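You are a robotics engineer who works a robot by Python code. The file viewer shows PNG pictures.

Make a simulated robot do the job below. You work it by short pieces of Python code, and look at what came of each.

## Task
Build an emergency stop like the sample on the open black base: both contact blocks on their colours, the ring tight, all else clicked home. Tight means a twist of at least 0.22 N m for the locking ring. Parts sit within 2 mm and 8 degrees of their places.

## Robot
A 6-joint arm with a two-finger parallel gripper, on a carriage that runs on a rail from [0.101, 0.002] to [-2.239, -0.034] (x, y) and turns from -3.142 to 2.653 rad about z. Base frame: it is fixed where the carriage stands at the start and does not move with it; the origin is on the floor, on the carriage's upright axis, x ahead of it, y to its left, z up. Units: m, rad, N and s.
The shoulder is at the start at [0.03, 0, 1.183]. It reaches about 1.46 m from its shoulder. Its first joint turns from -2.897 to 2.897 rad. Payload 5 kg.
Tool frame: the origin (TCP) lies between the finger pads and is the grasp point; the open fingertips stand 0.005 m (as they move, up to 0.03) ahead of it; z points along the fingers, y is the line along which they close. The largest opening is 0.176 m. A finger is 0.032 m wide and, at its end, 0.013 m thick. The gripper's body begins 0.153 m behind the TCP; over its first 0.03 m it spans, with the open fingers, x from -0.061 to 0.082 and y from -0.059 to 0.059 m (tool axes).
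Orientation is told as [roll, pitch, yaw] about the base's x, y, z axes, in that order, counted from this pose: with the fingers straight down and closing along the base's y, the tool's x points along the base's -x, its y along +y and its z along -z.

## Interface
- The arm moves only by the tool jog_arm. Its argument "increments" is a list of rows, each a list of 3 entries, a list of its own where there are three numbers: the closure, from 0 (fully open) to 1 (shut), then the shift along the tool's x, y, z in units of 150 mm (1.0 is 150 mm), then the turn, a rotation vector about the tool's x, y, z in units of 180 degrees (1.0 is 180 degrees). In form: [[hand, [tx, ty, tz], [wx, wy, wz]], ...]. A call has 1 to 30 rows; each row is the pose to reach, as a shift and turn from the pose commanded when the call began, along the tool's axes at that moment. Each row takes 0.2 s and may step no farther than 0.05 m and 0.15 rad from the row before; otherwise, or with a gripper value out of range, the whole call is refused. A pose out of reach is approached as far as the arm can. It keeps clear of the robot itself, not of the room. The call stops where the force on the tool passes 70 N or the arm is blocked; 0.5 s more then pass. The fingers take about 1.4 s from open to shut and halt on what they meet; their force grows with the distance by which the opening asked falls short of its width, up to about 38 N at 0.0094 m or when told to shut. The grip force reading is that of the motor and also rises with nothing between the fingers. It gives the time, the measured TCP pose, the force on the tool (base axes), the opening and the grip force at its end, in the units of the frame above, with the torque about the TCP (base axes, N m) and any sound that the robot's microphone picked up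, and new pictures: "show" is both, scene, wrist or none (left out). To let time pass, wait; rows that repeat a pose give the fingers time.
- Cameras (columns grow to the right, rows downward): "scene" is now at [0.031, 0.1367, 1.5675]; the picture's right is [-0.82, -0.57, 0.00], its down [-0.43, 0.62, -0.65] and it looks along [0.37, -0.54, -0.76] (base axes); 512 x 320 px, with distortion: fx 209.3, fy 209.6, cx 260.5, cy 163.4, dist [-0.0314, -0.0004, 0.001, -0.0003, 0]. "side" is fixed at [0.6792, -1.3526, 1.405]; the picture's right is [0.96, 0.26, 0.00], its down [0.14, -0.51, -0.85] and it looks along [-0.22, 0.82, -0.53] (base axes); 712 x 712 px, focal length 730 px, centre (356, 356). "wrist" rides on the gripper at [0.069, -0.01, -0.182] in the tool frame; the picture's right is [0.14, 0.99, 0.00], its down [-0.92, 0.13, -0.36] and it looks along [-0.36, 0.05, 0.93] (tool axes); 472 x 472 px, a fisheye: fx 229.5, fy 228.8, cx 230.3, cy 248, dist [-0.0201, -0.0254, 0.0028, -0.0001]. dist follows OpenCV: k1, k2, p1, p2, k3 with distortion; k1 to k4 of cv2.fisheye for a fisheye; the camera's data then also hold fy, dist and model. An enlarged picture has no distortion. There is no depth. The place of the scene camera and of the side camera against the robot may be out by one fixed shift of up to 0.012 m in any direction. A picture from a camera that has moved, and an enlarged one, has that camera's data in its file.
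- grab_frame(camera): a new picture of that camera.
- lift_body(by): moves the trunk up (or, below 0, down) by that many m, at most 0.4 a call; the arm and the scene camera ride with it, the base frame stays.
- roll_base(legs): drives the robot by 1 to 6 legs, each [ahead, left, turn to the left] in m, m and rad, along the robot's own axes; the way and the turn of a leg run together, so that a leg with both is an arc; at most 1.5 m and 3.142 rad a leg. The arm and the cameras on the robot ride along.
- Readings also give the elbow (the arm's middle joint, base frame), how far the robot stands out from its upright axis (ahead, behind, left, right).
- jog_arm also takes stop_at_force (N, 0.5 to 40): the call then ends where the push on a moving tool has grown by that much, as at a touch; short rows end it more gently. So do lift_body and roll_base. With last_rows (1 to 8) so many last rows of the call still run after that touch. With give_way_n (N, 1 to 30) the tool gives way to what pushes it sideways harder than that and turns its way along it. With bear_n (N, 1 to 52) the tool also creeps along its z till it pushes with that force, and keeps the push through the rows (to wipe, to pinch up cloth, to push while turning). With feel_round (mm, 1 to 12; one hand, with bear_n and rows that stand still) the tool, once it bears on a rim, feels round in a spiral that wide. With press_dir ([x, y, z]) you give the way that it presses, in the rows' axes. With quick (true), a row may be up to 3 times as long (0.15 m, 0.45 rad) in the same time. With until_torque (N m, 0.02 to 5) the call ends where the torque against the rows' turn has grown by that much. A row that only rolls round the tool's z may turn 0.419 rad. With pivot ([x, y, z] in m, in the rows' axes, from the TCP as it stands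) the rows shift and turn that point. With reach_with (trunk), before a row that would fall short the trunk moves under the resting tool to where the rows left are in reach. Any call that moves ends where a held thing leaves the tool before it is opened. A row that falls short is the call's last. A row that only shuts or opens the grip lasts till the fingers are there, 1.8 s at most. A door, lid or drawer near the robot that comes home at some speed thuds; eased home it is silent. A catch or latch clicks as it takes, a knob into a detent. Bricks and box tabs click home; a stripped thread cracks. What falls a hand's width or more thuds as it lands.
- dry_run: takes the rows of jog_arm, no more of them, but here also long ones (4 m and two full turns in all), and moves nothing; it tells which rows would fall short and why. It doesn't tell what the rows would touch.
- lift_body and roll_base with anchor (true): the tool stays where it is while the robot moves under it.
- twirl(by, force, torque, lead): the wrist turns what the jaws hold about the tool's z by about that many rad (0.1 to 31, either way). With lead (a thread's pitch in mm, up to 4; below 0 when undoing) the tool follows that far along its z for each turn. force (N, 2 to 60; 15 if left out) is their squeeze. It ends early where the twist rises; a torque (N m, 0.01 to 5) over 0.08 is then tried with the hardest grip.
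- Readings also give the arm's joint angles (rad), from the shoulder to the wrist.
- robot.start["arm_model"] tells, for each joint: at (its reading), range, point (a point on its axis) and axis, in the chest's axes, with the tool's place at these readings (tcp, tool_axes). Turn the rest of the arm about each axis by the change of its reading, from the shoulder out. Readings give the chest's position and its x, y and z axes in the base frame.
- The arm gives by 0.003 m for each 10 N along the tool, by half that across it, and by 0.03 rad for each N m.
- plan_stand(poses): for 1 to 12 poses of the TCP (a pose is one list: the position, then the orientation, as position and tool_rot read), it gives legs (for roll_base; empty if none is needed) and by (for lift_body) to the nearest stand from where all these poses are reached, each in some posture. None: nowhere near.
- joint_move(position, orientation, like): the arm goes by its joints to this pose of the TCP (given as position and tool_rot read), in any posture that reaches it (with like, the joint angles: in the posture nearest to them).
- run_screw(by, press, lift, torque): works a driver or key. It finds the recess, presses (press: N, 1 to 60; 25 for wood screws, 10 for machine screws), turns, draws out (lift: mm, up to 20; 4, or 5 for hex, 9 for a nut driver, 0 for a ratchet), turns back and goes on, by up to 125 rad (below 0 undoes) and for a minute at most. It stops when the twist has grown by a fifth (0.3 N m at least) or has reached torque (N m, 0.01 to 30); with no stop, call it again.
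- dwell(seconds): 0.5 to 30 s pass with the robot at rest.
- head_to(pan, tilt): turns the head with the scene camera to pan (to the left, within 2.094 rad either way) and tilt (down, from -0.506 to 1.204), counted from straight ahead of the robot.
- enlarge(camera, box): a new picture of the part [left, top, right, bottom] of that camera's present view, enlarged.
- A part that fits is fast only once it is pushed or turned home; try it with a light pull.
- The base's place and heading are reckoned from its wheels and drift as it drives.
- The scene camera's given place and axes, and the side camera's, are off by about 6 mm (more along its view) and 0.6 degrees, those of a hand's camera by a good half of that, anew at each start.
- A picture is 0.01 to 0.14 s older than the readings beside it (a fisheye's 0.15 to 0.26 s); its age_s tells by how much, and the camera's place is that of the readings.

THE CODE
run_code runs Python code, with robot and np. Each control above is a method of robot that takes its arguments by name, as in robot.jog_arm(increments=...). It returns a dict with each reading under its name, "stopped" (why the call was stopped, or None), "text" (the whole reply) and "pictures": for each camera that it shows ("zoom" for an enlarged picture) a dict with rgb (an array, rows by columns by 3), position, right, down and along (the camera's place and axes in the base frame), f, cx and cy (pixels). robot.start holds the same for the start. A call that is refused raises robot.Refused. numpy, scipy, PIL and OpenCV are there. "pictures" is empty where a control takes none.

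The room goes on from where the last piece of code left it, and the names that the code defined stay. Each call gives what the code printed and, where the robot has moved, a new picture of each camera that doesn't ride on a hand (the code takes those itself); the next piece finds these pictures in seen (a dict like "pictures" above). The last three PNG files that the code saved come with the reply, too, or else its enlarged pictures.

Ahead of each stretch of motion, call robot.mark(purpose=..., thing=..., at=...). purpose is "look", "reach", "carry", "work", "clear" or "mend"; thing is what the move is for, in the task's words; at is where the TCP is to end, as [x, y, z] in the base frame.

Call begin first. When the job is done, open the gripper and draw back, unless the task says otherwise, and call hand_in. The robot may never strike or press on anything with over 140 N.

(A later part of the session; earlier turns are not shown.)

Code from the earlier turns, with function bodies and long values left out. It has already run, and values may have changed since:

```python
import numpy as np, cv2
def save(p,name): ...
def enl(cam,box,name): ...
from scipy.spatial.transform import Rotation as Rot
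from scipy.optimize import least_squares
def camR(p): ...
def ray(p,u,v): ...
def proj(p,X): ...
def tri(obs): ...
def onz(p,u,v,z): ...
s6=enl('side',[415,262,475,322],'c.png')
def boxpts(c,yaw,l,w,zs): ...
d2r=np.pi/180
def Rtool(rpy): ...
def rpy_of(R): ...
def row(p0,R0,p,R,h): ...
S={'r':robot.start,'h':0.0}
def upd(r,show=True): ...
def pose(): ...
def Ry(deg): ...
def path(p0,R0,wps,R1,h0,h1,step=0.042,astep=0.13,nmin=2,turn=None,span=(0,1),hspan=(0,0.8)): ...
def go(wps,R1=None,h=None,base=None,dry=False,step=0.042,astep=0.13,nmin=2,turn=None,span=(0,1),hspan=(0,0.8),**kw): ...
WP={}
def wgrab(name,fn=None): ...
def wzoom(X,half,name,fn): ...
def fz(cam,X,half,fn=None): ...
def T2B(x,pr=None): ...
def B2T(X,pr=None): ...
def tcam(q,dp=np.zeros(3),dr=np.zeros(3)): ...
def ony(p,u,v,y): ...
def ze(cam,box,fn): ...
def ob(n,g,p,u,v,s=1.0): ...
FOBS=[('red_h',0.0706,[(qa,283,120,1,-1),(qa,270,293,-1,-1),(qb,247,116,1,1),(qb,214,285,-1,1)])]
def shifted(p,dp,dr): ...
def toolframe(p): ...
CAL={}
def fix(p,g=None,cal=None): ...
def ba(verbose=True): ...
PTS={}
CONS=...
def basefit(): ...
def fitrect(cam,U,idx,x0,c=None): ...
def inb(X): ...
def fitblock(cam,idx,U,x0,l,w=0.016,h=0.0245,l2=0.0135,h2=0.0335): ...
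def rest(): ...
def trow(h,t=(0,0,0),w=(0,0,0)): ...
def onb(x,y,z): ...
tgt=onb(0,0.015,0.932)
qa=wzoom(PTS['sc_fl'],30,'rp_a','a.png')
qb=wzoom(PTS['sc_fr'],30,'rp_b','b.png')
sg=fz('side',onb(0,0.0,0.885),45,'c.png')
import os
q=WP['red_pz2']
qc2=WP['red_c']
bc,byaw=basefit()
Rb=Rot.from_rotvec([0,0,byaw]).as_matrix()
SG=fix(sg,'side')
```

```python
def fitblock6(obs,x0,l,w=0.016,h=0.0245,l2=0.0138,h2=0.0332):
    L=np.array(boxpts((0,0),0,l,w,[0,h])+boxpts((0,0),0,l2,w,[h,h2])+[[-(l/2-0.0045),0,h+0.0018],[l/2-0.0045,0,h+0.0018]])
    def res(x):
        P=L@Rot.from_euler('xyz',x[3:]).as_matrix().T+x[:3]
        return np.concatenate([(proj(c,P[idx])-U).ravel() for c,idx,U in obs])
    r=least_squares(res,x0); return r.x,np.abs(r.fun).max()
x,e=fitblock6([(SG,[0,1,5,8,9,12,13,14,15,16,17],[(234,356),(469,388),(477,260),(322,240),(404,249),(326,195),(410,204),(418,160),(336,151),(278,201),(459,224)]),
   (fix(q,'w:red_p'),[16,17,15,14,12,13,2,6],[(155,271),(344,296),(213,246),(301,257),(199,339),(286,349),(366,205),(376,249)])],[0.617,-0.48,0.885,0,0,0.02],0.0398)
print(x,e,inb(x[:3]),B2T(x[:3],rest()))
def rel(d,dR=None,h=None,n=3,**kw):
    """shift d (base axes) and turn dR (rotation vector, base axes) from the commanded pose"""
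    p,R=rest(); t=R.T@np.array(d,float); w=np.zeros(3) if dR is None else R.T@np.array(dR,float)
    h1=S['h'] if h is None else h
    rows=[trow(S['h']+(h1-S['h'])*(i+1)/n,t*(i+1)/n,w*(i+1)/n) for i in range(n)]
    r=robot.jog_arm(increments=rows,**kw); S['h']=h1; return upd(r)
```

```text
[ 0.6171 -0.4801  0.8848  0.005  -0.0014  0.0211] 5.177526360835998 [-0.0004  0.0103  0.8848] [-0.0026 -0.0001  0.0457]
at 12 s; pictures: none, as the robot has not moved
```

```python
robot.mark(purpose='carry',thing='red contact block',at=[0.6176,-0.4729,0.9175])
rel(Rb@[0.0004,0.0047,-0.013],n=3)
print(rest()[0],rpy_of(rest()[1]))
q=wzoom(T2B([0,0,0.04]),40,'red_p2','a.png')
sg=fz('side',onb(0,0.0,0.885),45,'b.png')
```

```text
time: 12.6
position: [0.6183, -0.4714, 0.9181]
tool_rot: [-0.005, -0.001, -1.552]
wrist_force: [-0.7, -1.4, -0.7]
torque: [-0.05, -0.06, 0.01]
width: 0.0398
grip_force: 37.1
joint angles: [0.763, 0.682, 0.0, 2.025, -0.01, 0.436, 0.798]
elbow: [0.4507, -0.3071, 1.6581]
joints allow a turn about the tool's z of: [2.094, -3.665]
trunk travel left (down, up): [-0.15, 0.2]
robot x, y, heading: [0.0964, 0.0031, -0.003]
stands out: [0.596, 2.567, 0.325, 0.543]
chest position: [0.0971, 0.0026, 1.1828]
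chest axes: [[1.0, -0.0017, 0.0], [0.0017, 1.0, -0.0001], [0.0, 0.0001, 1.0]]
head pan, tilt: [-0.963, 0.86]
[ 0.6181 -0.4725  0.9164] [-0.0067 -0.0008 -1.5492]
at 13 s; pictures: scene, side, a.png, b.png
```

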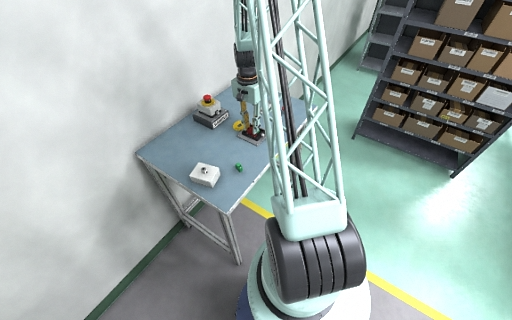

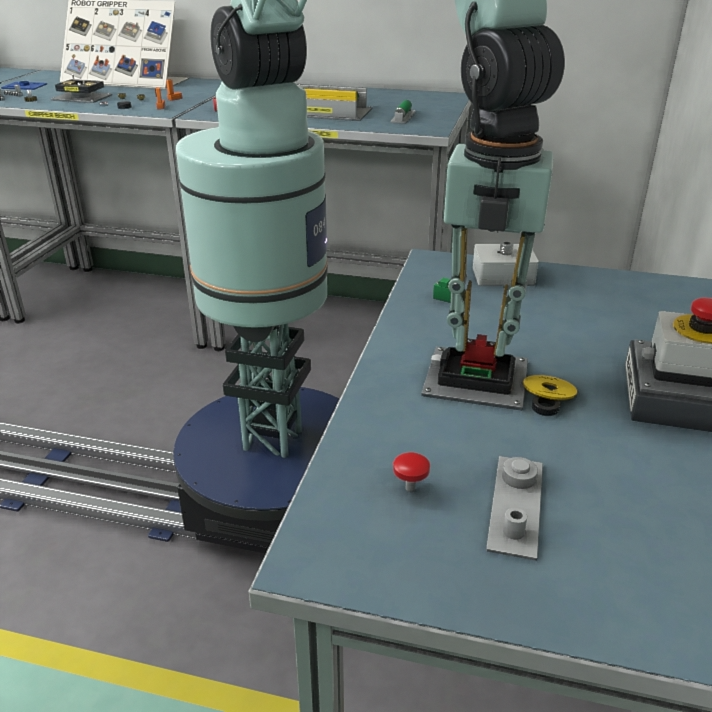

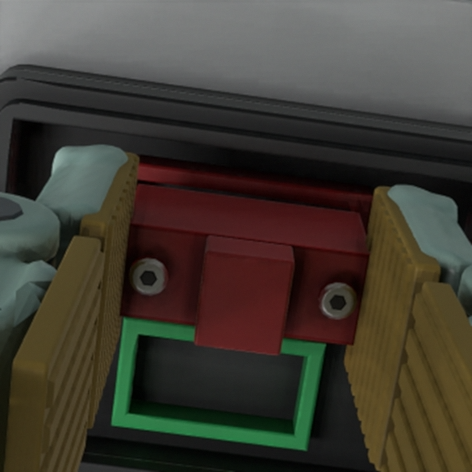

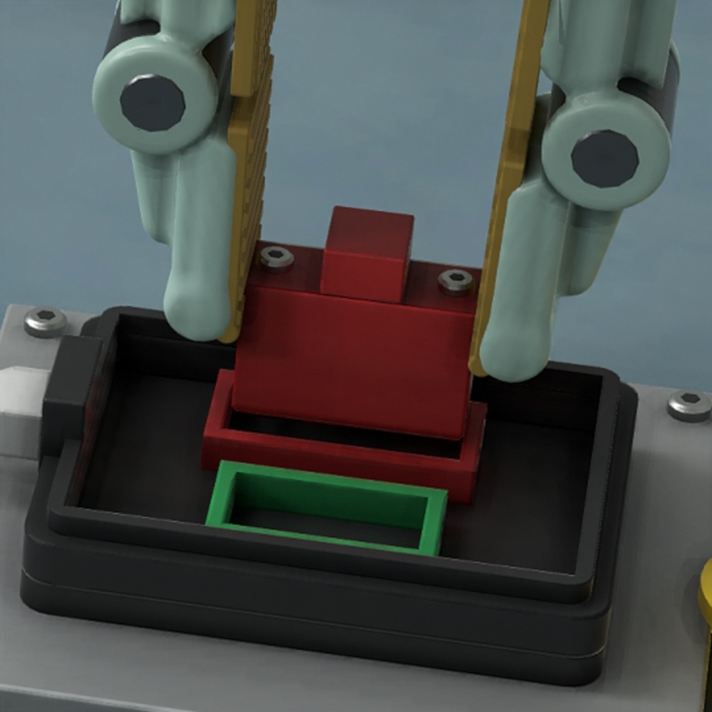

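```python
SG=fix(sg,'side'); Q=fix(q,'wrist')
zf=PTS['rf_fl'][2]
print('green frame via wrist',[inb(onz(Q,*uv,zf)) for uv in [(124,318),(326,344),(111,425),(306,450)]])
print('green frame via side',[inb(onz(SG,*uv,zf)) for uv in [(219,461),(447,490)]])
print('red frame via side',[inb(onz(SG,*uv,zf)) for uv in [(219,370),(487,404),(203,433),(475,467)]])
x,e=fitblock6([(SG,[0,1,8,9,12,13,14,15,16,17],[(232,409),(464,441),(320,294),(401,303),(324,249),(407,259),(414,215),(334,206),(276,256),(455,279)]),
   (Q,[16,17,15,14,12,13,2],[(148,277),(338,302),(206,252),(294,262),(195,344),(279,355),(360,211)])],[0.617,-0.48,0.885,0,0,0.02],0.0398)
print(x,e,inb(x[:3]),B2T(x[:3],rest()))
```

```text
green frame via wrist [array([-0.0224, -0.0065,  0.8681]), array([ 0.0163, -0.0062,  0.8681]), array([-0.0224, -0.0291,  0.8681]), array([ 0.0162, -0.0289,  0.8681])]
green frame via side [array([-0.0197, -0.0034,  0.8681]), array([ 0.0194, -0.003 ,  0.8681])]
red frame via side [array([-0.0235,  0.0265,  0.8681]), array([0.0236, 0.0268, 0.8681]), array([-0.0236,  0.0049,  0.8681]), array([0.0234, 0.0055, 0.8681])]
[ 0.6171 -0.4774  0.8737 -0.0205 -0.004   0.0573] 13.637434614001563 [-0.0004  0.013   0.8737] [-0.0049 -0.0008  0.0427]
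at 13 s; pictures: none, as the robot has not moved
```

```python
Q=fix(q)
print('green frame via wrist',[inb(onz(Q,*uv,zf)) for uv in [(124,318),(326,344),(111,425),(306,450)]])
x,e=fitblock6([(SG,[0,1,8,9,12,13,14,15,16,17],[(232,409),(464,441),(320,294),(401,303),(324,249),(407,259),(414,215),(334,206),(276,256),(455,279)]),
   (Q,[16,17,15,14,12,13,2],[(148,277),(338,302),(206,252),(294,262),(195,344),(279,355),(360,211)])],[0.617,-0.48,0.885,0,0,0.02],0.0398)
print(x,e,inb(x[:3]),B2T(x[:3],rest()))
```

```text
green frame via wrist [array([-0.0194, -0.0033,  0.8681]), array([ 0.0193, -0.003 ,  0.8681]), array([-0.0194, -0.0258,  0.8681]), array([ 0.0191, -0.0257,  0.8681])]
[ 0.6182 -0.4745  0.8724 -0.0075  0.0011  0.0303] 5.48472872322219 [0.0007 0.0159 0.8724] [-0.002   0.0003  0.044 ]
at 13 s; pictures: none, as the robot has not moved
```

```python
robot.mark(purpose='work',thing='red contact block',at=[0.6175,-0.4731,0.904])
p,R=rest()
ds=[[-0.0007,-0.0006,-0.001]]+[[-0.0007,-0.0006,-0.001-0.002*i] for i in range(1,8)]
r=upd(robot.jog_arm(increments=[trow(1.0,R.T@Rb@d) for d in ds],stop_at_force=8))
print(rest()[0],rpy_of(rest()[1]))
q=wzoom(T2B([0,0,0.04]),40,'red_p3','a.png')
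sg=fz('side',onb(0,0.0,0.885),45,'b.png')
```

```text
time: 14.2
position: [0.6191, -0.4726, 0.9162]
tool_rot: [-0.005, -0.001, -1.552]
wrist_force: [-0.3, -1.3, 0.8]
torque: [0.0, 0.03, 0.0]
width: 0.0398
grip_force: 37.1
joint angles: [0.764, 0.686, 0.0, 2.025, -0.01, 0.435, 0.794]
elbow: [0.4477, -0.3096, 1.6589]
joints allow a turn about the tool's z of: [2.094, -3.665]
trunk travel left (down, up): [-0.15, 0.2]
robot x, y, heading: [0.0964, 0.0031, -0.003]
stands out: [0.595, 2.567, 0.325, 0.543]
chest position: [0.0971, 0.0026, 1.1828]
chest axes: [[1.0, -0.0017, 0.0], [0.0017, 1.0, 0.0], [0.0, 0.0, 1.0]]
head pan, tilt: [-0.963, 0.86]
stopped in row 5: the force on the tool changed by as much as was asked; the commanded pose now lies on the row's line, as far along as the tool got
[ 0.6162 -0.4721  0.9141] [-0.0048 -0.0007 -1.5504]
at 14 s; pictures: scene, side, a.png, b.png
```

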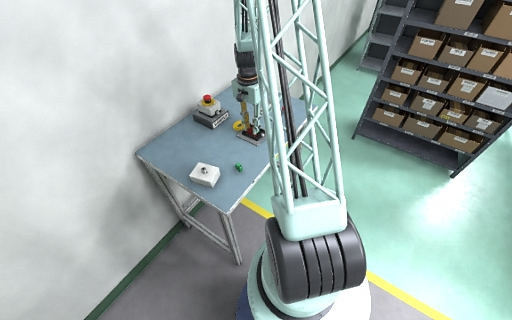

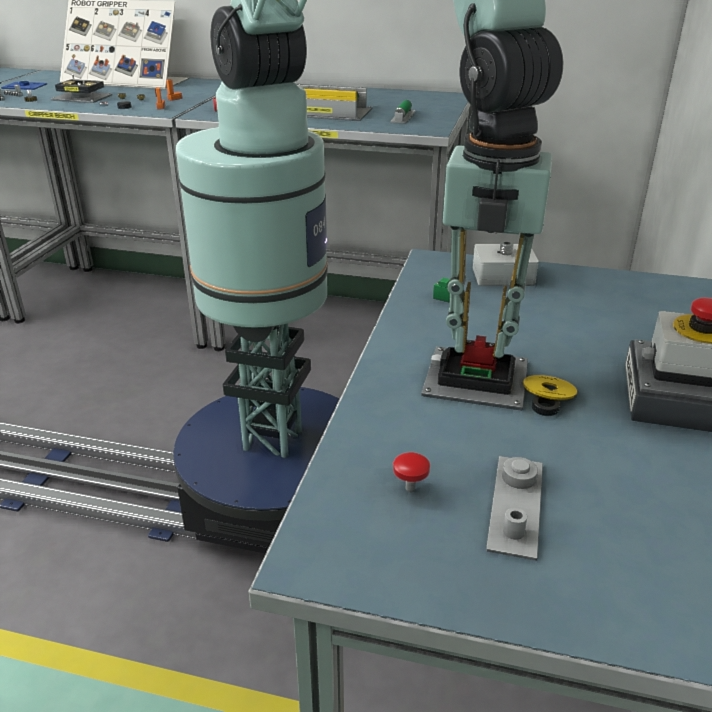

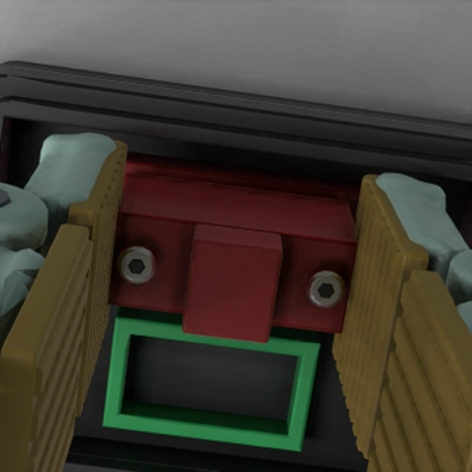

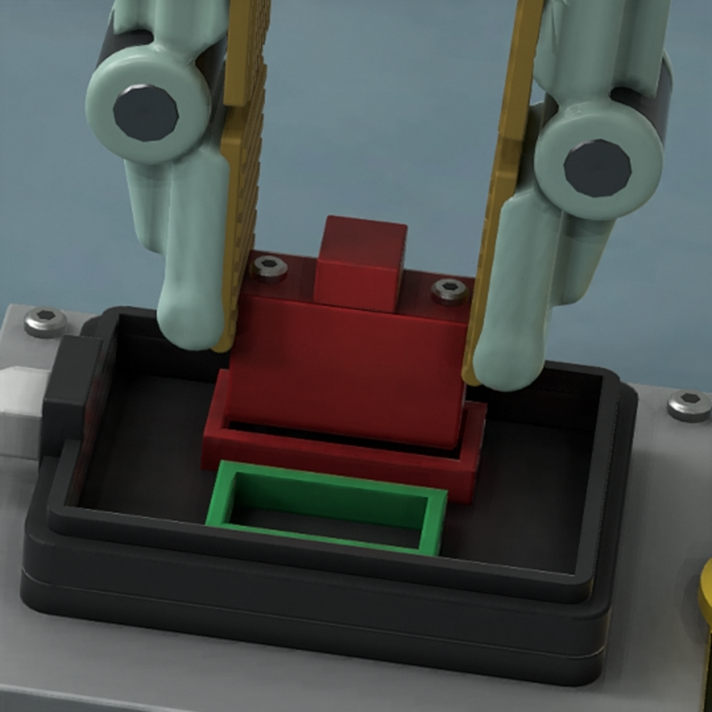

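```python
SG=fix(sg,'side'); Q=fix(q)
G=[inb(onz(Q,*uv,zf)) for uv in [(118,308),(321,335),(103,426),(301,451)]]; print(G)
Q=shifted(Q,Rb@(np.array([0,-0.0145,zf])-np.mean(G,0)),np.zeros(3))
x,e=fitblock6([(SG,[0,1,8,9,12,13,14,15,16,17],[(226,419),(458,449),(313,303),(396,312),(318,258),(401,268),(408,224),(328,215),(269,266),(449,289)]),
   (Q,[16,17,15,14,12,13,2],[(136,265),(326,291),(194,240),(282,250),(182,332),(268,343),(348,200)])],[0.617,-0.48,0.885,0,0,0.02],0.0398)
print(x,e,inb(x[:3]),B2T(x[:3],rest()))
print([inb(onz(SG,*uv,zf)) for uv in [(226,419),(458,449),(224,427),(459,458)]])
```

```text
[array([-0.02  , -0.0022,  0.8681]), array([ 0.0186, -0.0022,  0.8681]), array([-0.0201, -0.0269,  0.8681]), array([ 0.0188, -0.0268,  0.8681])]
[ 0.6172 -0.4743  0.8701 -0.0137 -0.0026  0.0314] 4.67728246652905 [-0.0002  0.0162  0.8701] [-0.0022  0.0012  0.044 ]
[array([-0.0203,  0.0105,  0.8681]), array([0.02  , 0.0107, 0.8681]), array([-0.0203,  0.0078,  0.8681]), array([0.0205, 0.0078, 0.8681])]
at 14 s; pictures: none, as the robot has not moved
```

```python
p,R=rest()
t=R.T@Rb@[0.0002,-0.001,0]
r=upd(robot.jog_arm(increments=[trow(1.0,t)]*3,bear_n=22,feel_round=3))
print(rest()[0],rpy_of(rest()[1]))
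q=wzoom(T2B([0,0,0.04]),40,'red_p4','a.png')
sg=fz('side',onb(0,0.0,0.885),45,'b.png')
```

```text
time: 16.9
position: [0.6174, -0.4747, 0.9094]
tool_rot: [0.0, -0.01, -1.552]
wrist_force: [1.3, -0.4, -0.6]
mean force: [1.73, 0.18, 7.5]
torque: [0.02, -0.01, 0.0]
width: 0.0398
grip_force: 37.4
joint angles: [0.763, 0.693, 0.0, 2.032, -0.017, 0.412, 0.805]
elbow: [0.4493, -0.3099, 1.6553]
joints allow a turn about the tool's z of: [2.094, -3.84]
the tool went since the first touch: [0.0004, -0.0001, -0.0007]
trunk travel left (down, up): [-0.15, 0.2]
robot x, y, heading: [0.0964, 0.0031, -0.003]
stands out: [0.594, 2.568, 0.325, 0.542]
chest position: [0.0972, 0.0024, 1.1826]
chest axes: [[1.0, -0.0017, 0.0], [0.0017, 1.0, 0.0001], [0.0, -0.0001, 1.0]]
head pan, tilt: [-0.963, 0.86]
heard: snap
stopped in row 3: it sank and bears again, or is held from two sides; the commanded pose is now the measured one
[ 0.6166 -0.4736  0.9078] [-0.0014 -0.0091 -1.5538]
at 17 s; pictures: scene, side, a.png, b.png
```

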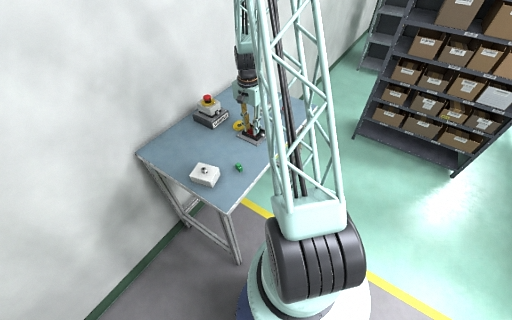

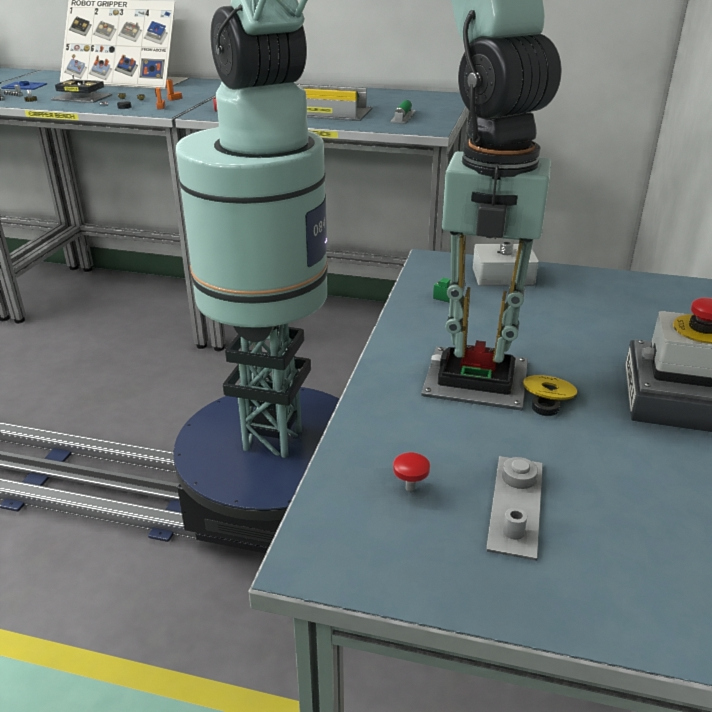

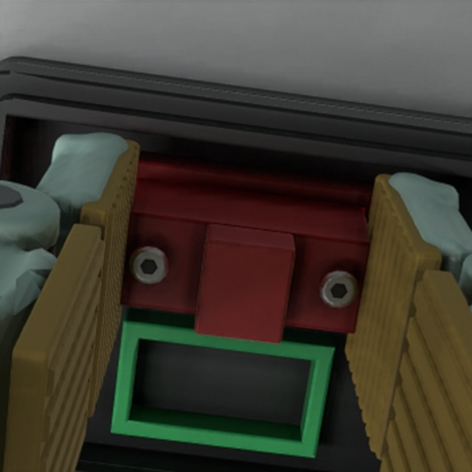

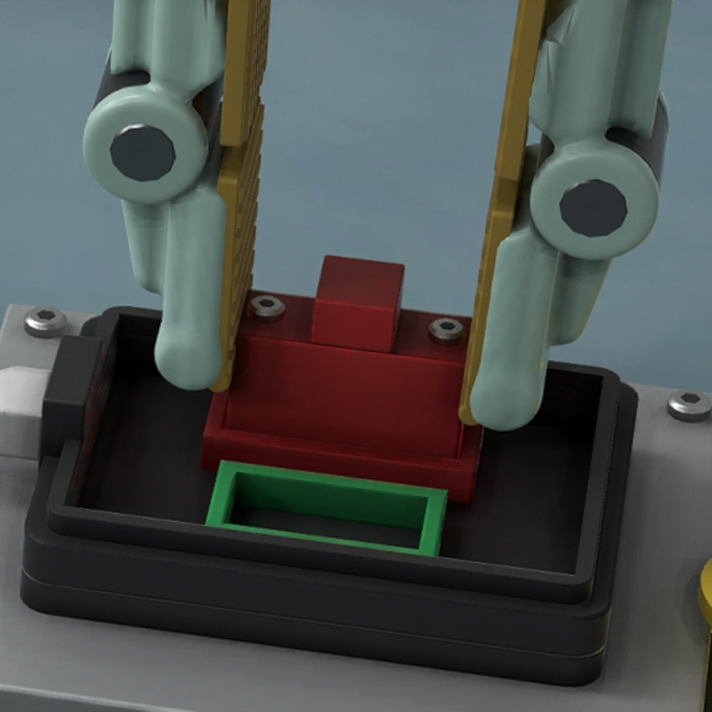

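```python
robot.mark(purpose='work',thing='red contact block',at=[0.6172,-0.474,0.910])
r=upd(robot.jog_arm(increments=[trow(1.0,(0,0,-0.001)),trow(1.0,(0,0,-0.002)),trow(1.0,(0,0,-0.002)),trow(1.0,(0,0,-0.002))],stop_at_force=6))
print(rest()[0])
sg=fz('side',onb(0,0.0,0.885),45,'b.png')
qg=WP['rp_green']; save(qg,'a.png'); print({a:b for a,b in qg.items() if a not in('rgb','tcp')})
```

```text
time: 17.8
position: [0.6174, -0.4748, 0.9094]
tool_rot: [-0.001, -0.01, -1.552]
wrist_force: [-1.8, 1.2, -2.2]
mean force: [-0.93, 2.59, -2.52]
torque: [0.02, 0.01, -0.01]
width: 0.0398
grip_force: 37.2
joint angles: [0.764, 0.695, 0.0, 2.03, -0.017, 0.414, 0.805]
elbow: [0.4493, -0.3099, 1.6553]
joints allow a turn about the tool's z of: [2.094, -3.84]
trunk travel left (down, up): [-0.15, 0.2]
robot x, y, heading: [0.0964, 0.0031, -0.003]
stands out: [0.594, 2.567, 0.325, 0.542]
chest position: [0.0971, 0.0025, 1.1828]
chest axes: [[1.0, -0.0016, 0.0], [0.0016, 1.0, 0.0], [0.0, 0.0, 1.0]]
head pan, tilt: [-0.963, 0.86]
[ 0.6167 -0.4737  0.9078]
{'position': array([ 0.6079, -0.4088,  1.1146]), 'right': array([ 0.9874,  0.1581, -0.0033]), 'down': array([ 0.1486, -0.9205,  0.3614]), 'along': array([ 0.0541, -0.3573, -0.9325]), 'f': 670.9, 'cx': 451.2, 'cy': 1153.6, 'age_s': 0.237}
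at 18 s; pictures: scene, side, b.png, a.png
```

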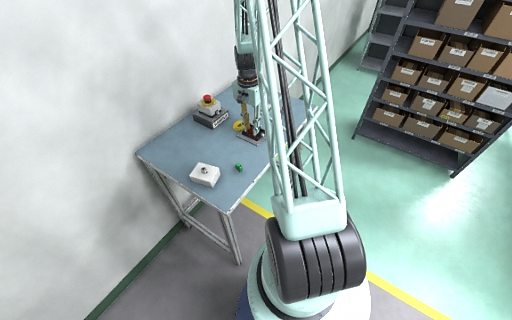

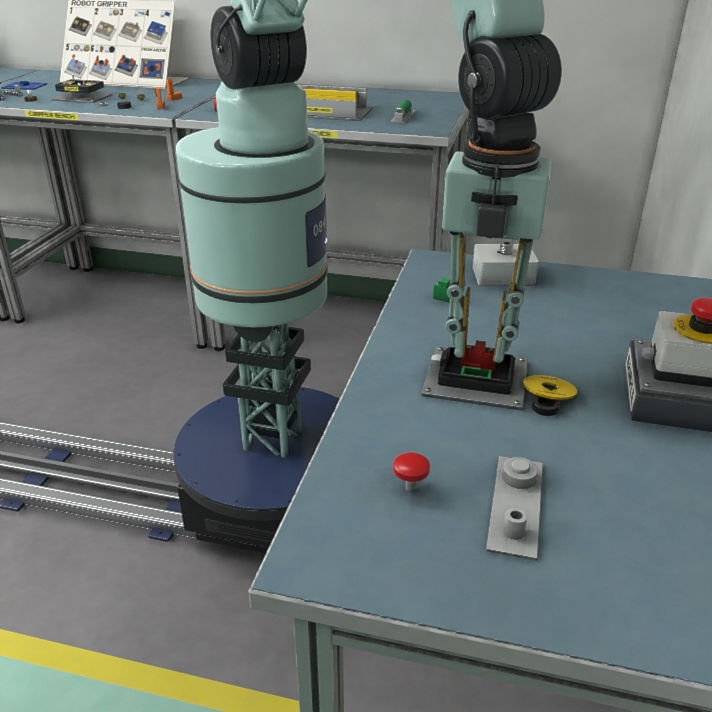

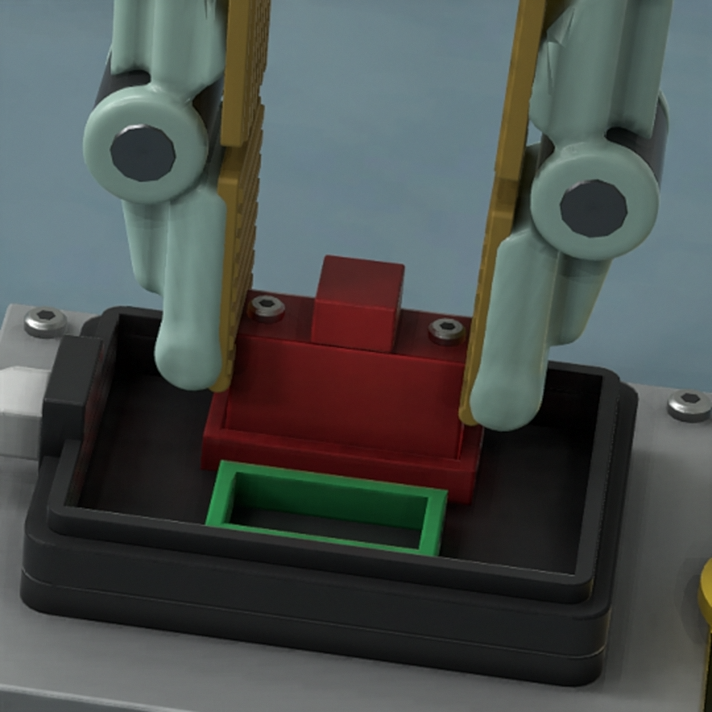

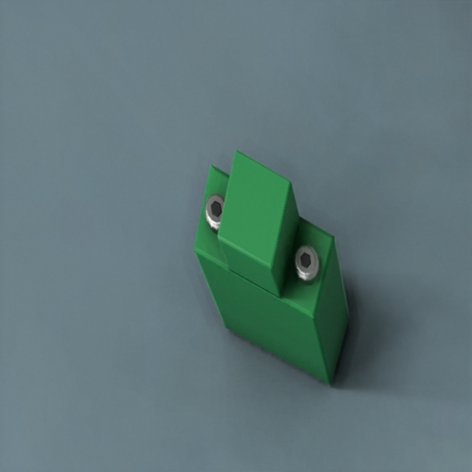

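```python
S6=fix(s6,'side'); QG=fix(qg,'w:red_p')
x,e=fitblock6([(S6,[0,1,2,4,5,6,8,9,12,13,14,15,16,17],[(213,433),(426,484),(470,437),(221,272),(437,322),(483,277),(285,285),(376,304),(288,229),(380,248),(426,204),(335,182),(275,240),(431,277)]),
  (QG,[0,1,4,5,6,7,12,13,14,15,16,17],[(226,328),(332,385),(194,251),(313,318),(334,237),(212,165),(217,237),(272,268),(290,181),(236,150),(216,208),(306,260)])],[0.535,-0.27,0.853,0,0,-0.24],0.032)
print(x,e)
gx=x
hw=lambda w: 1-w/0.1763
robot.mark(purpose='clear',thing='red contact block',at=[0.617,-0.474,0.95])
p,R=rest()
r=robot.jog_arm(increments=[trow(hw(0.049),(0,0,0.001))]); S['h']=hw(0.049); upd(r)
robot.mark(purpose='reach',thing='green contact block',at=[float(gx[0]),float(gx[1]),0.925])
p,R=rest()
go([p+[0,0,0.035],p+[-0.015,0.04,0.06],[gx[0]+0.008,gx[1]-0.02,0.955],[gx[0],gx[1],0.925]],Ry(gx[5]/d2r-90),hw(0.05),base=(p+[0,0,0.001],R),span=(0.2,0.9))
print(rest()[0],rpy_of(rest()[1]))
q=wzoom([gx[0],gx[1],0.875],40,'gr_h','a.png')
wgrab('gr_hw','b.png')
```

```text
[ 0.5352 -0.2666  0.8505 -0.0109 -0.0064 -0.2415] 4.302462406733412
time: 18.5
position: [0.6207, -0.4743, 0.9101]
tool_rot: [-0.001, -0.01, -1.552]
wrist_force: [-0.2, -1.3, 1.3]
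torque: [0.0, -0.02, 0.0]
width: 0.0489
grip_force: 0.0
joint angles: [0.763, 0.693, 0.0, 2.026, -0.017, 0.417, 0.806]
elbow: [0.4493, -0.3099, 1.6553]
joints allow a turn about the tool's z of: [2.094, -3.84]
trunk travel left (down, up): [-0.15, 0.2]
robot x, y, heading: [0.0964, 0.0031, -0.003]
stands out: [0.596, 2.568, 0.325, 0.543]
chest position: [0.0971, 0.0025, 1.1828]
chest axes: [[1.0, -0.0017, 0.0], [0.0017, 1.0, 0.0], [0.0, 0.0, 1.0]]
head pan, tilt: [-0.963, 0.86]
time: 21.3
position: [0.5359, -0.2666, 0.9256]
tool_rot: [0.006, -0.001, -1.817]
wrist_force: [-0.1, 0.0, -0.7]
torque: [-0.08, -0.02, -0.01]
width: 0.05
grip_force: 0.0
joint angles: [0.579, 0.539, 0.0, 2.45, 0.0, 0.147, 1.236]
elbow: [0.4376, -0.2037, 1.7161]
joints allow a turn about the tool's z of: [1.745, -4.189]
trunk travel left (down, up): [-0.15, 0.2]
robot x, y, heading: [0.0964, 0.0031, -0.003]
stands out: [0.506, 2.567, 0.325, 0.332]
chest position: [0.0971, 0.0026, 1.1828]
chest axes: [[1.0, -0.0016, 0.0], [0.0016, 1.0, -0.0001], [0.0, 0.0001, 1.0]]
head pan, tilt: [-0.963, 0.86]
[ 0.5344 -0.2657  0.9246] [ 0.0051 -0.0015 -1.8172]
at 21 s; pictures: scene, side, a.png, b.png
```

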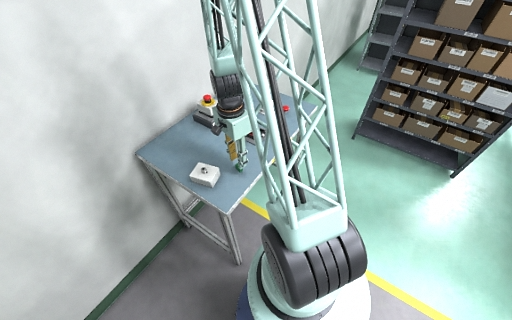

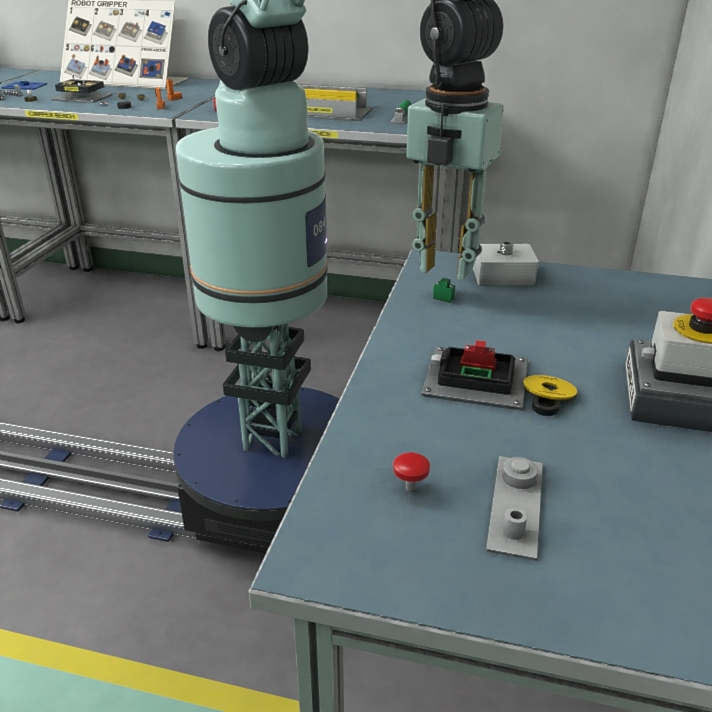

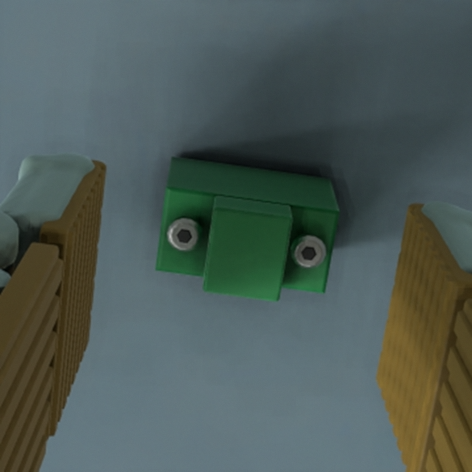

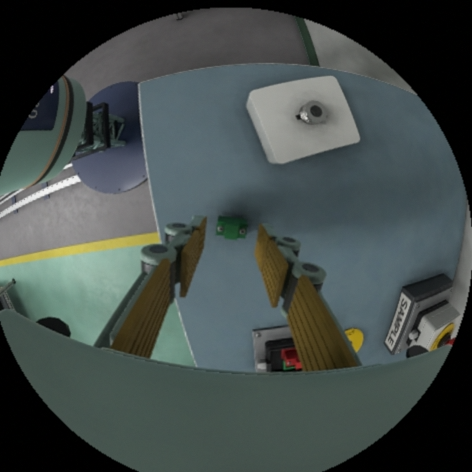

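```python
ob('gs1','w:gr_h',q,183,236); ob('gs2','w:gr_h',q,309,253)
ob('gs1','w:red_p',qg,216,208,1.5); ob('gs2','w:red_p',qg,306,260,1.5)
ob('gs1','side',s6,275,240,2); ob('gs2','side',s6,431,277,2)
CONS.append(lambda P,zt:[(P['gs1'][2]-P['rs1'][2])/0.0003,(P['gs2'][2]-P['rs1'][2])/0.0003])
FOBS.append(('gr_h',0.05,[(q,106,164,1,-1),(q,88,337,-1,-1),(q,410,205,1,1),(q,378,377,-1,1)]))
qcov=wzoom([0.622,-0.151,0.89],62,'gr_cover','a.png')
qneck=wzoom([0.622,-0.151,0.905],25,'gr_neck','b.png')
ba(False)
print(CAL['wrist'],PTS['gs1'],PTS['gs2'],B2T(PTS['gs1'],rest()),B2T(PTS['gs2'],rest()))
x,e=fitblock6([(fix(q,'w:gr_h'),[3,2,7,6,4,5,15,14,12,13,16,17],[(172,156),(332,179),(165,188),(340,212),(156,269),(326,293),(213,209),(292,219),(203,291),(279,301),(183,236),(309,253)]),
  (fix(s6,'side'),[0,1,2,4,5,6,8,9,12,13,14,15,16,17],[(213,433),(426,484),(470,437),(221,272),(437,322),(483,277),(285,285),(376,304),(288,229),(380,248),(426,204),(335,182),(275,240),(431,277)])],gx,0.032)
print(x,e,B2T(x[:3],rest()))
```

```text
[-0.0021 -0.0027  0.0001 -0.0031  0.0051  0.0018] [ 0.5235 -0.2639  0.8779] [ 0.5462 -0.2697  0.878 ] [-0.0009 -0.0112  0.0467] [-0.001   0.0122  0.0467]
[ 0.5352 -0.267   0.8512 -0.0048 -0.007  -0.2486] 4.1376444920867925 [-0.001   0.0007  0.0735]
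at 21 s; pictures: a.png, b.png
```

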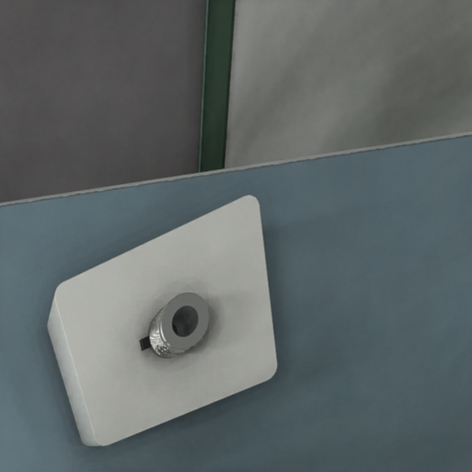

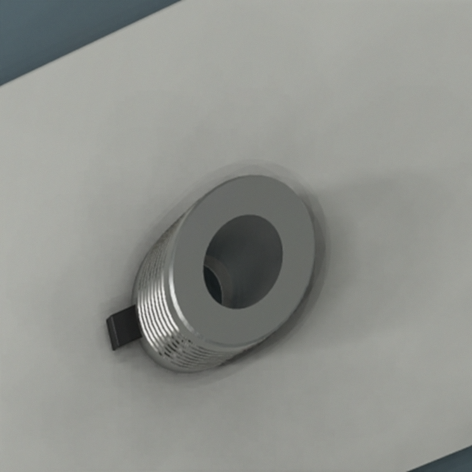

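```python
robot.mark(purpose='reach',thing='green contact block',at=[0.535,-0.2668,0.896])
t=np.array([-0.0012,0.0006,0.0287])
rows=[trow(hw(0.048),t*[0.7,0.7,0.3]),trow(hw(0.046),t*[1,1,0.7]),trow(hw(0.044),t),trow(hw(0.04),t),trow(1.0,t)]
r=upd(robot.jog_arm(increments=rows)); S['h']=1.0
print(rest()[0],rpy_of(rest()[1]))
q=wzoom(T2B([0,0,0.025]),40,'gr_c','a.png')
```

```text
time: 23.0
position: [0.537, -0.2685, 0.8962]
tool_rot: [0.001, -0.001, -1.817]
wrist_force: [-0.6, 1.0, 1.1]
mean force: [0.24, -0.16, 0.27]
torque: [0.02, 0.02, 0.0]
width: 0.0322
grip_force: 37.8
joint angles: [0.579, 0.6, 0.0, 2.452, -0.002, 0.087, 1.236]
elbow: [0.4631, -0.2185, 1.6956]
joints allow a turn about the tool's z of: [1.92, -4.363]
trunk travel left (down, up): [-0.15, 0.2]
robot x, y, heading: [0.0964, 0.0031, -0.003]
stands out: [0.508, 2.567, 0.325, 0.333]
chest position: [0.0971, 0.0025, 1.1828]
chest axes: [[1.0, -0.0016, 0.0], [0.0016, 1.0, 0.0], [0.0, 0.0, 1.0]]
head pan, tilt: [-0.963, 0.86]
[ 0.5374 -0.2678  0.8955] [ 0.      0.     -1.8162]
at 23 s; pictures: scene, side, a.png
```

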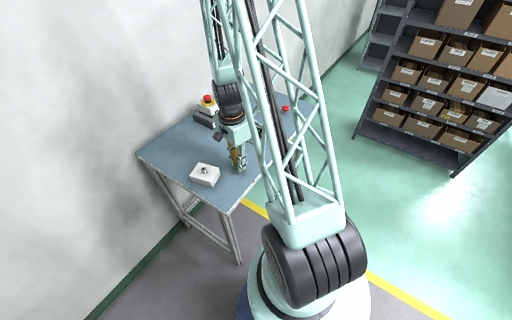

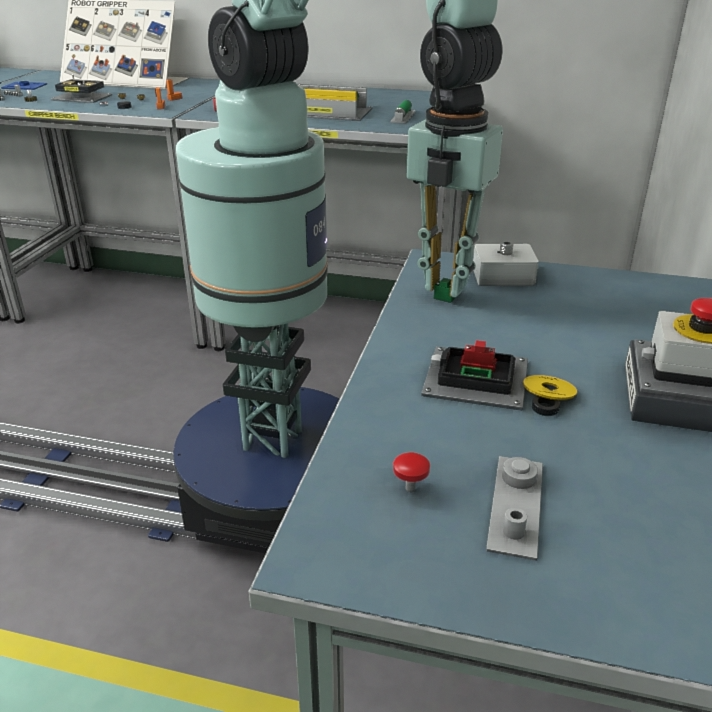

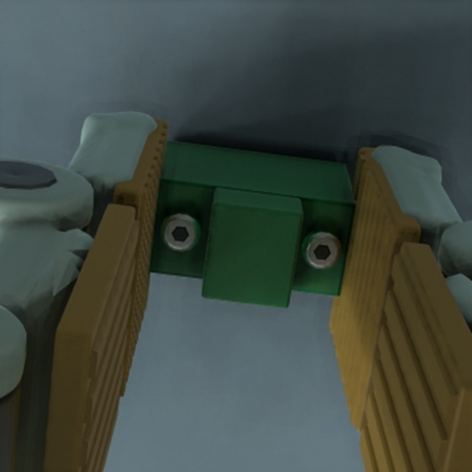

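```python
bc,byaw=basefit(); Rb=Rot.from_rotvec([0,0,byaw]).as_matrix()
p,R=rest(); Q=fix(q)
hs=[B2T(onz(Q,*uv,0.878),(p,R)) for uv in [(180,233),(322,251)]]; print(hs)
off=np.mean(hs,0); Rg=Ry(byaw/d2r-90)
tgt=onb(0,-0.0147,0.921)-Rg@[off[0],0,0]; print(tgt)
robot.mark(purpose='carry',thing='green contact block',at=[float(tgt[0]),float(tgt[1]),0.907])
go([p+[0.002,-0.005,0.035],p+[0.025,-0.07,0.07],tgt+[-0.008,0.02,0.045],tgt+[0,0,0.025],tgt],Rg,1.0,base=(p,R),span=(0.1,0.8))
print(rest()[0],rpy_of(rest()[1]))
q=wzoom(T2B([0,0,0.04]),40,'gr_p','a.png')
sg=fz('side',onb(0,0.0,0.885),45,'b.png')
```

```text
[array([-0.0001, -0.0116,  0.0175]), array([-0.    ,  0.0115,  0.0175])]
[ 0.6179 -0.5052  0.921 ]
time: 25.6
position: [0.6161, -0.5073, 0.9226]
tool_rot: [0.006, -0.003, -1.551]
wrist_force: [0.0, -0.6, -0.3]
torque: [-0.03, -0.06, -0.02]
width: 0.0322
grip_force: 37.6
joint angles: [0.803, 0.693, 0.0, 1.979, 0.007, 0.463, 0.74]
elbow: [0.4369, -0.3246, 1.652]
joints allow a turn about the tool's z of: [2.269, -3.665]
trunk travel left (down, up): [-0.15, 0.2]
robot x, y, heading: [0.0964, 0.0031, -0.003]
stands out: [0.589, 2.567, 0.325, 0.577]
chest position: [0.0972, 0.0024, 1.1828]
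chest axes: [[1.0, -0.0017, -0.0001], [0.0017, 1.0, 0.0001], [0.0001, -0.0001, 1.0]]
head pan, tilt: [-0.963, 0.86]
[ 0.6147 -0.5076  0.9199] [ 0.0072 -0.0039 -1.5517]
at 26 s; pictures: scene, side, a.png, b.png
```

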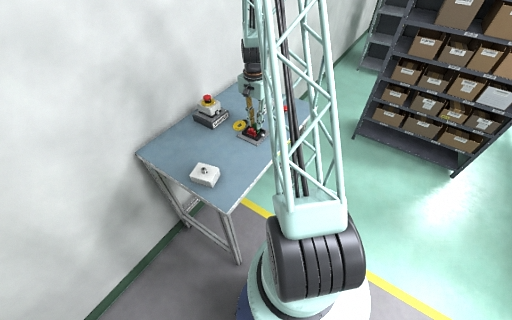

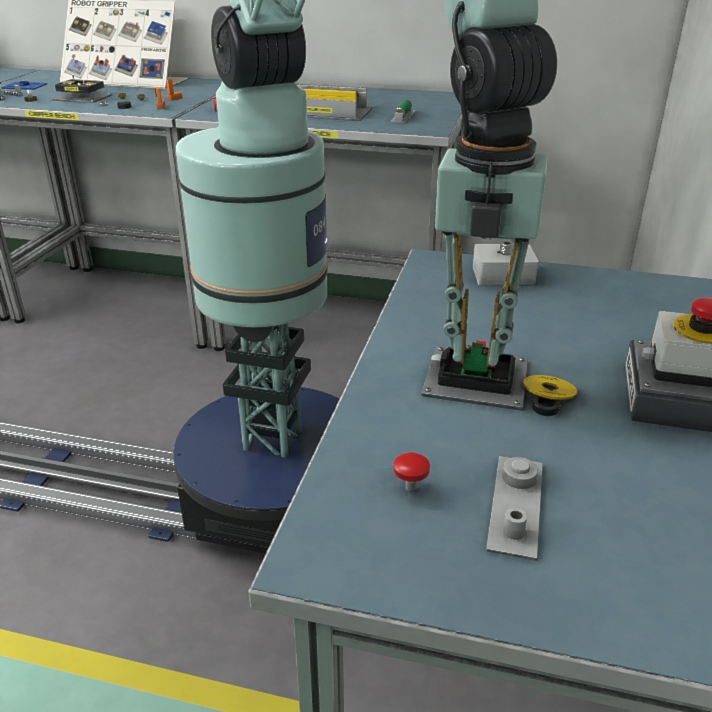

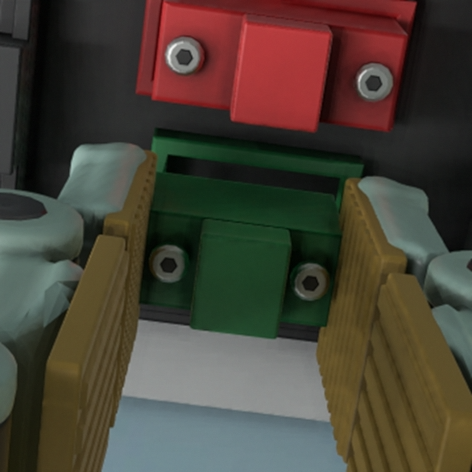

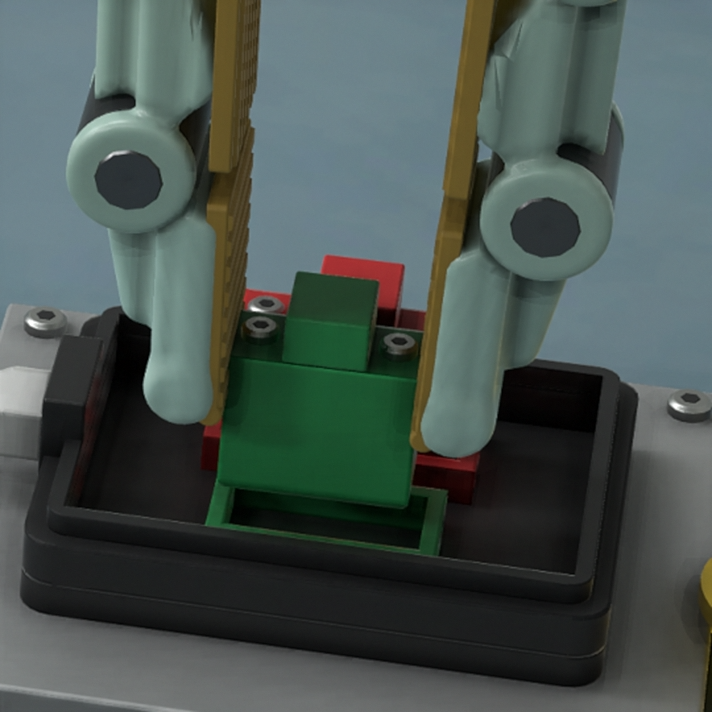

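```python
SG=fix(sg,'side'); Q=fix(q); zf=PTS['rf_fl'][2]
G=[inb(onz(Q,*uv,zf)) for uv in [(156,129),(364,157),(169,154),(339,178)]]; print('green frame (wrist)',G)
print('green frame (side)',[inb(onz(SG,*uv,zf)) for uv in [(447,490),(206,524),(438,556)]])
print('red screws',[inb(tri([(Q,*a),(fix(sg,'side'),*b)])[0]) for a,b in [((184,56),(266,305)),((374,81),(446,328))]])
x,e=fitblock6([(SG,[0,1,8,9,12,13,14,15,16,17],[(219,485),(408,508),(282,360),(368,370),(286,315),(372,325),(378,280),(296,271),(260,326),(398,342)]),
   (Q,[16,17,15,14,12,13,2],[(169,264),(310,284),(202,233),(291,244),(190,328),(277,339),(337,195)])],[0.617,-0.505,0.885,0,0,0.02],0.032)
print(x,e,inb(x[:3]),B2T(x[:3],rest()))
```

```text
green frame (wrist) [array([-0.0198, -0.0034,  0.8684]), array([ 0.0185, -0.0034,  0.8684]), array([-0.0169, -0.0076,  0.8684]), array([ 0.0147, -0.0079,  0.8684])]
green frame (side) [array([ 0.0194, -0.003 ,  0.8684]), array([-0.0193, -0.0239,  0.8684]), array([ 0.0199, -0.0241,  0.8684])]
red screws [array([-0.0159,  0.0142,  0.8903]), array([0.0151, 0.0144, 0.8901])]
[ 0.6159 -0.508   0.878  -0.0324 -0.0197  0.0374] 4.706454317371083 [-0.0021 -0.0174  0.878 ] [-0.0002  0.0009  0.0419]
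at 26 s; pictures: none, as the robot has not moved
```

```python
robot.mark(purpose='carry',thing='green contact block',at=[0.6175,-0.5052,0.913])
rel(Rb@[0.002,0.0028,-0.007],n=2)
print(rest()[0],rpy_of(rest()[1]))
q=wzoom(T2B([0,0,0.04]),40,'gr_p2','a.png')
sg=fz('side',onb(0,0.0,0.885),45,'b.png')
```

```text
time: 26.3
position: [0.6192, -0.5035, 0.9164]
tool_rot: [0.005, -0.004, -1.55]
wrist_force: [0.6, 0.5, -0.1]
torque: [0.0, 0.05, -0.02]
width: 0.0322
grip_force: 37.7
joint angles: [0.798, 0.702, 0.0, 1.979, 0.003, 0.454, 0.747]
elbow: [0.4443, -0.3238, 1.6513]
joints allow a turn about the tool's z of: [2.269, -3.665]
trunk travel left (down, up): [-0.15, 0.2]
robot x, y, heading: [0.0964, 0.0031, -0.003]
stands out: [0.592, 2.567, 0.325, 0.575]
chest position: [0.0972, 0.0024, 1.1828]
chest axes: [[1.0, -0.0016, -0.0001], [0.0016, 1.0, 0.0002], [0.0001, -0.0002, 1.0]]
head pan, tilt: [-0.963, 0.86]
[ 0.6187 -0.5039  0.9143] [ 0.0039 -0.002  -1.5501]
at 26 s; pictures: scene, side, a.png, b.png
```

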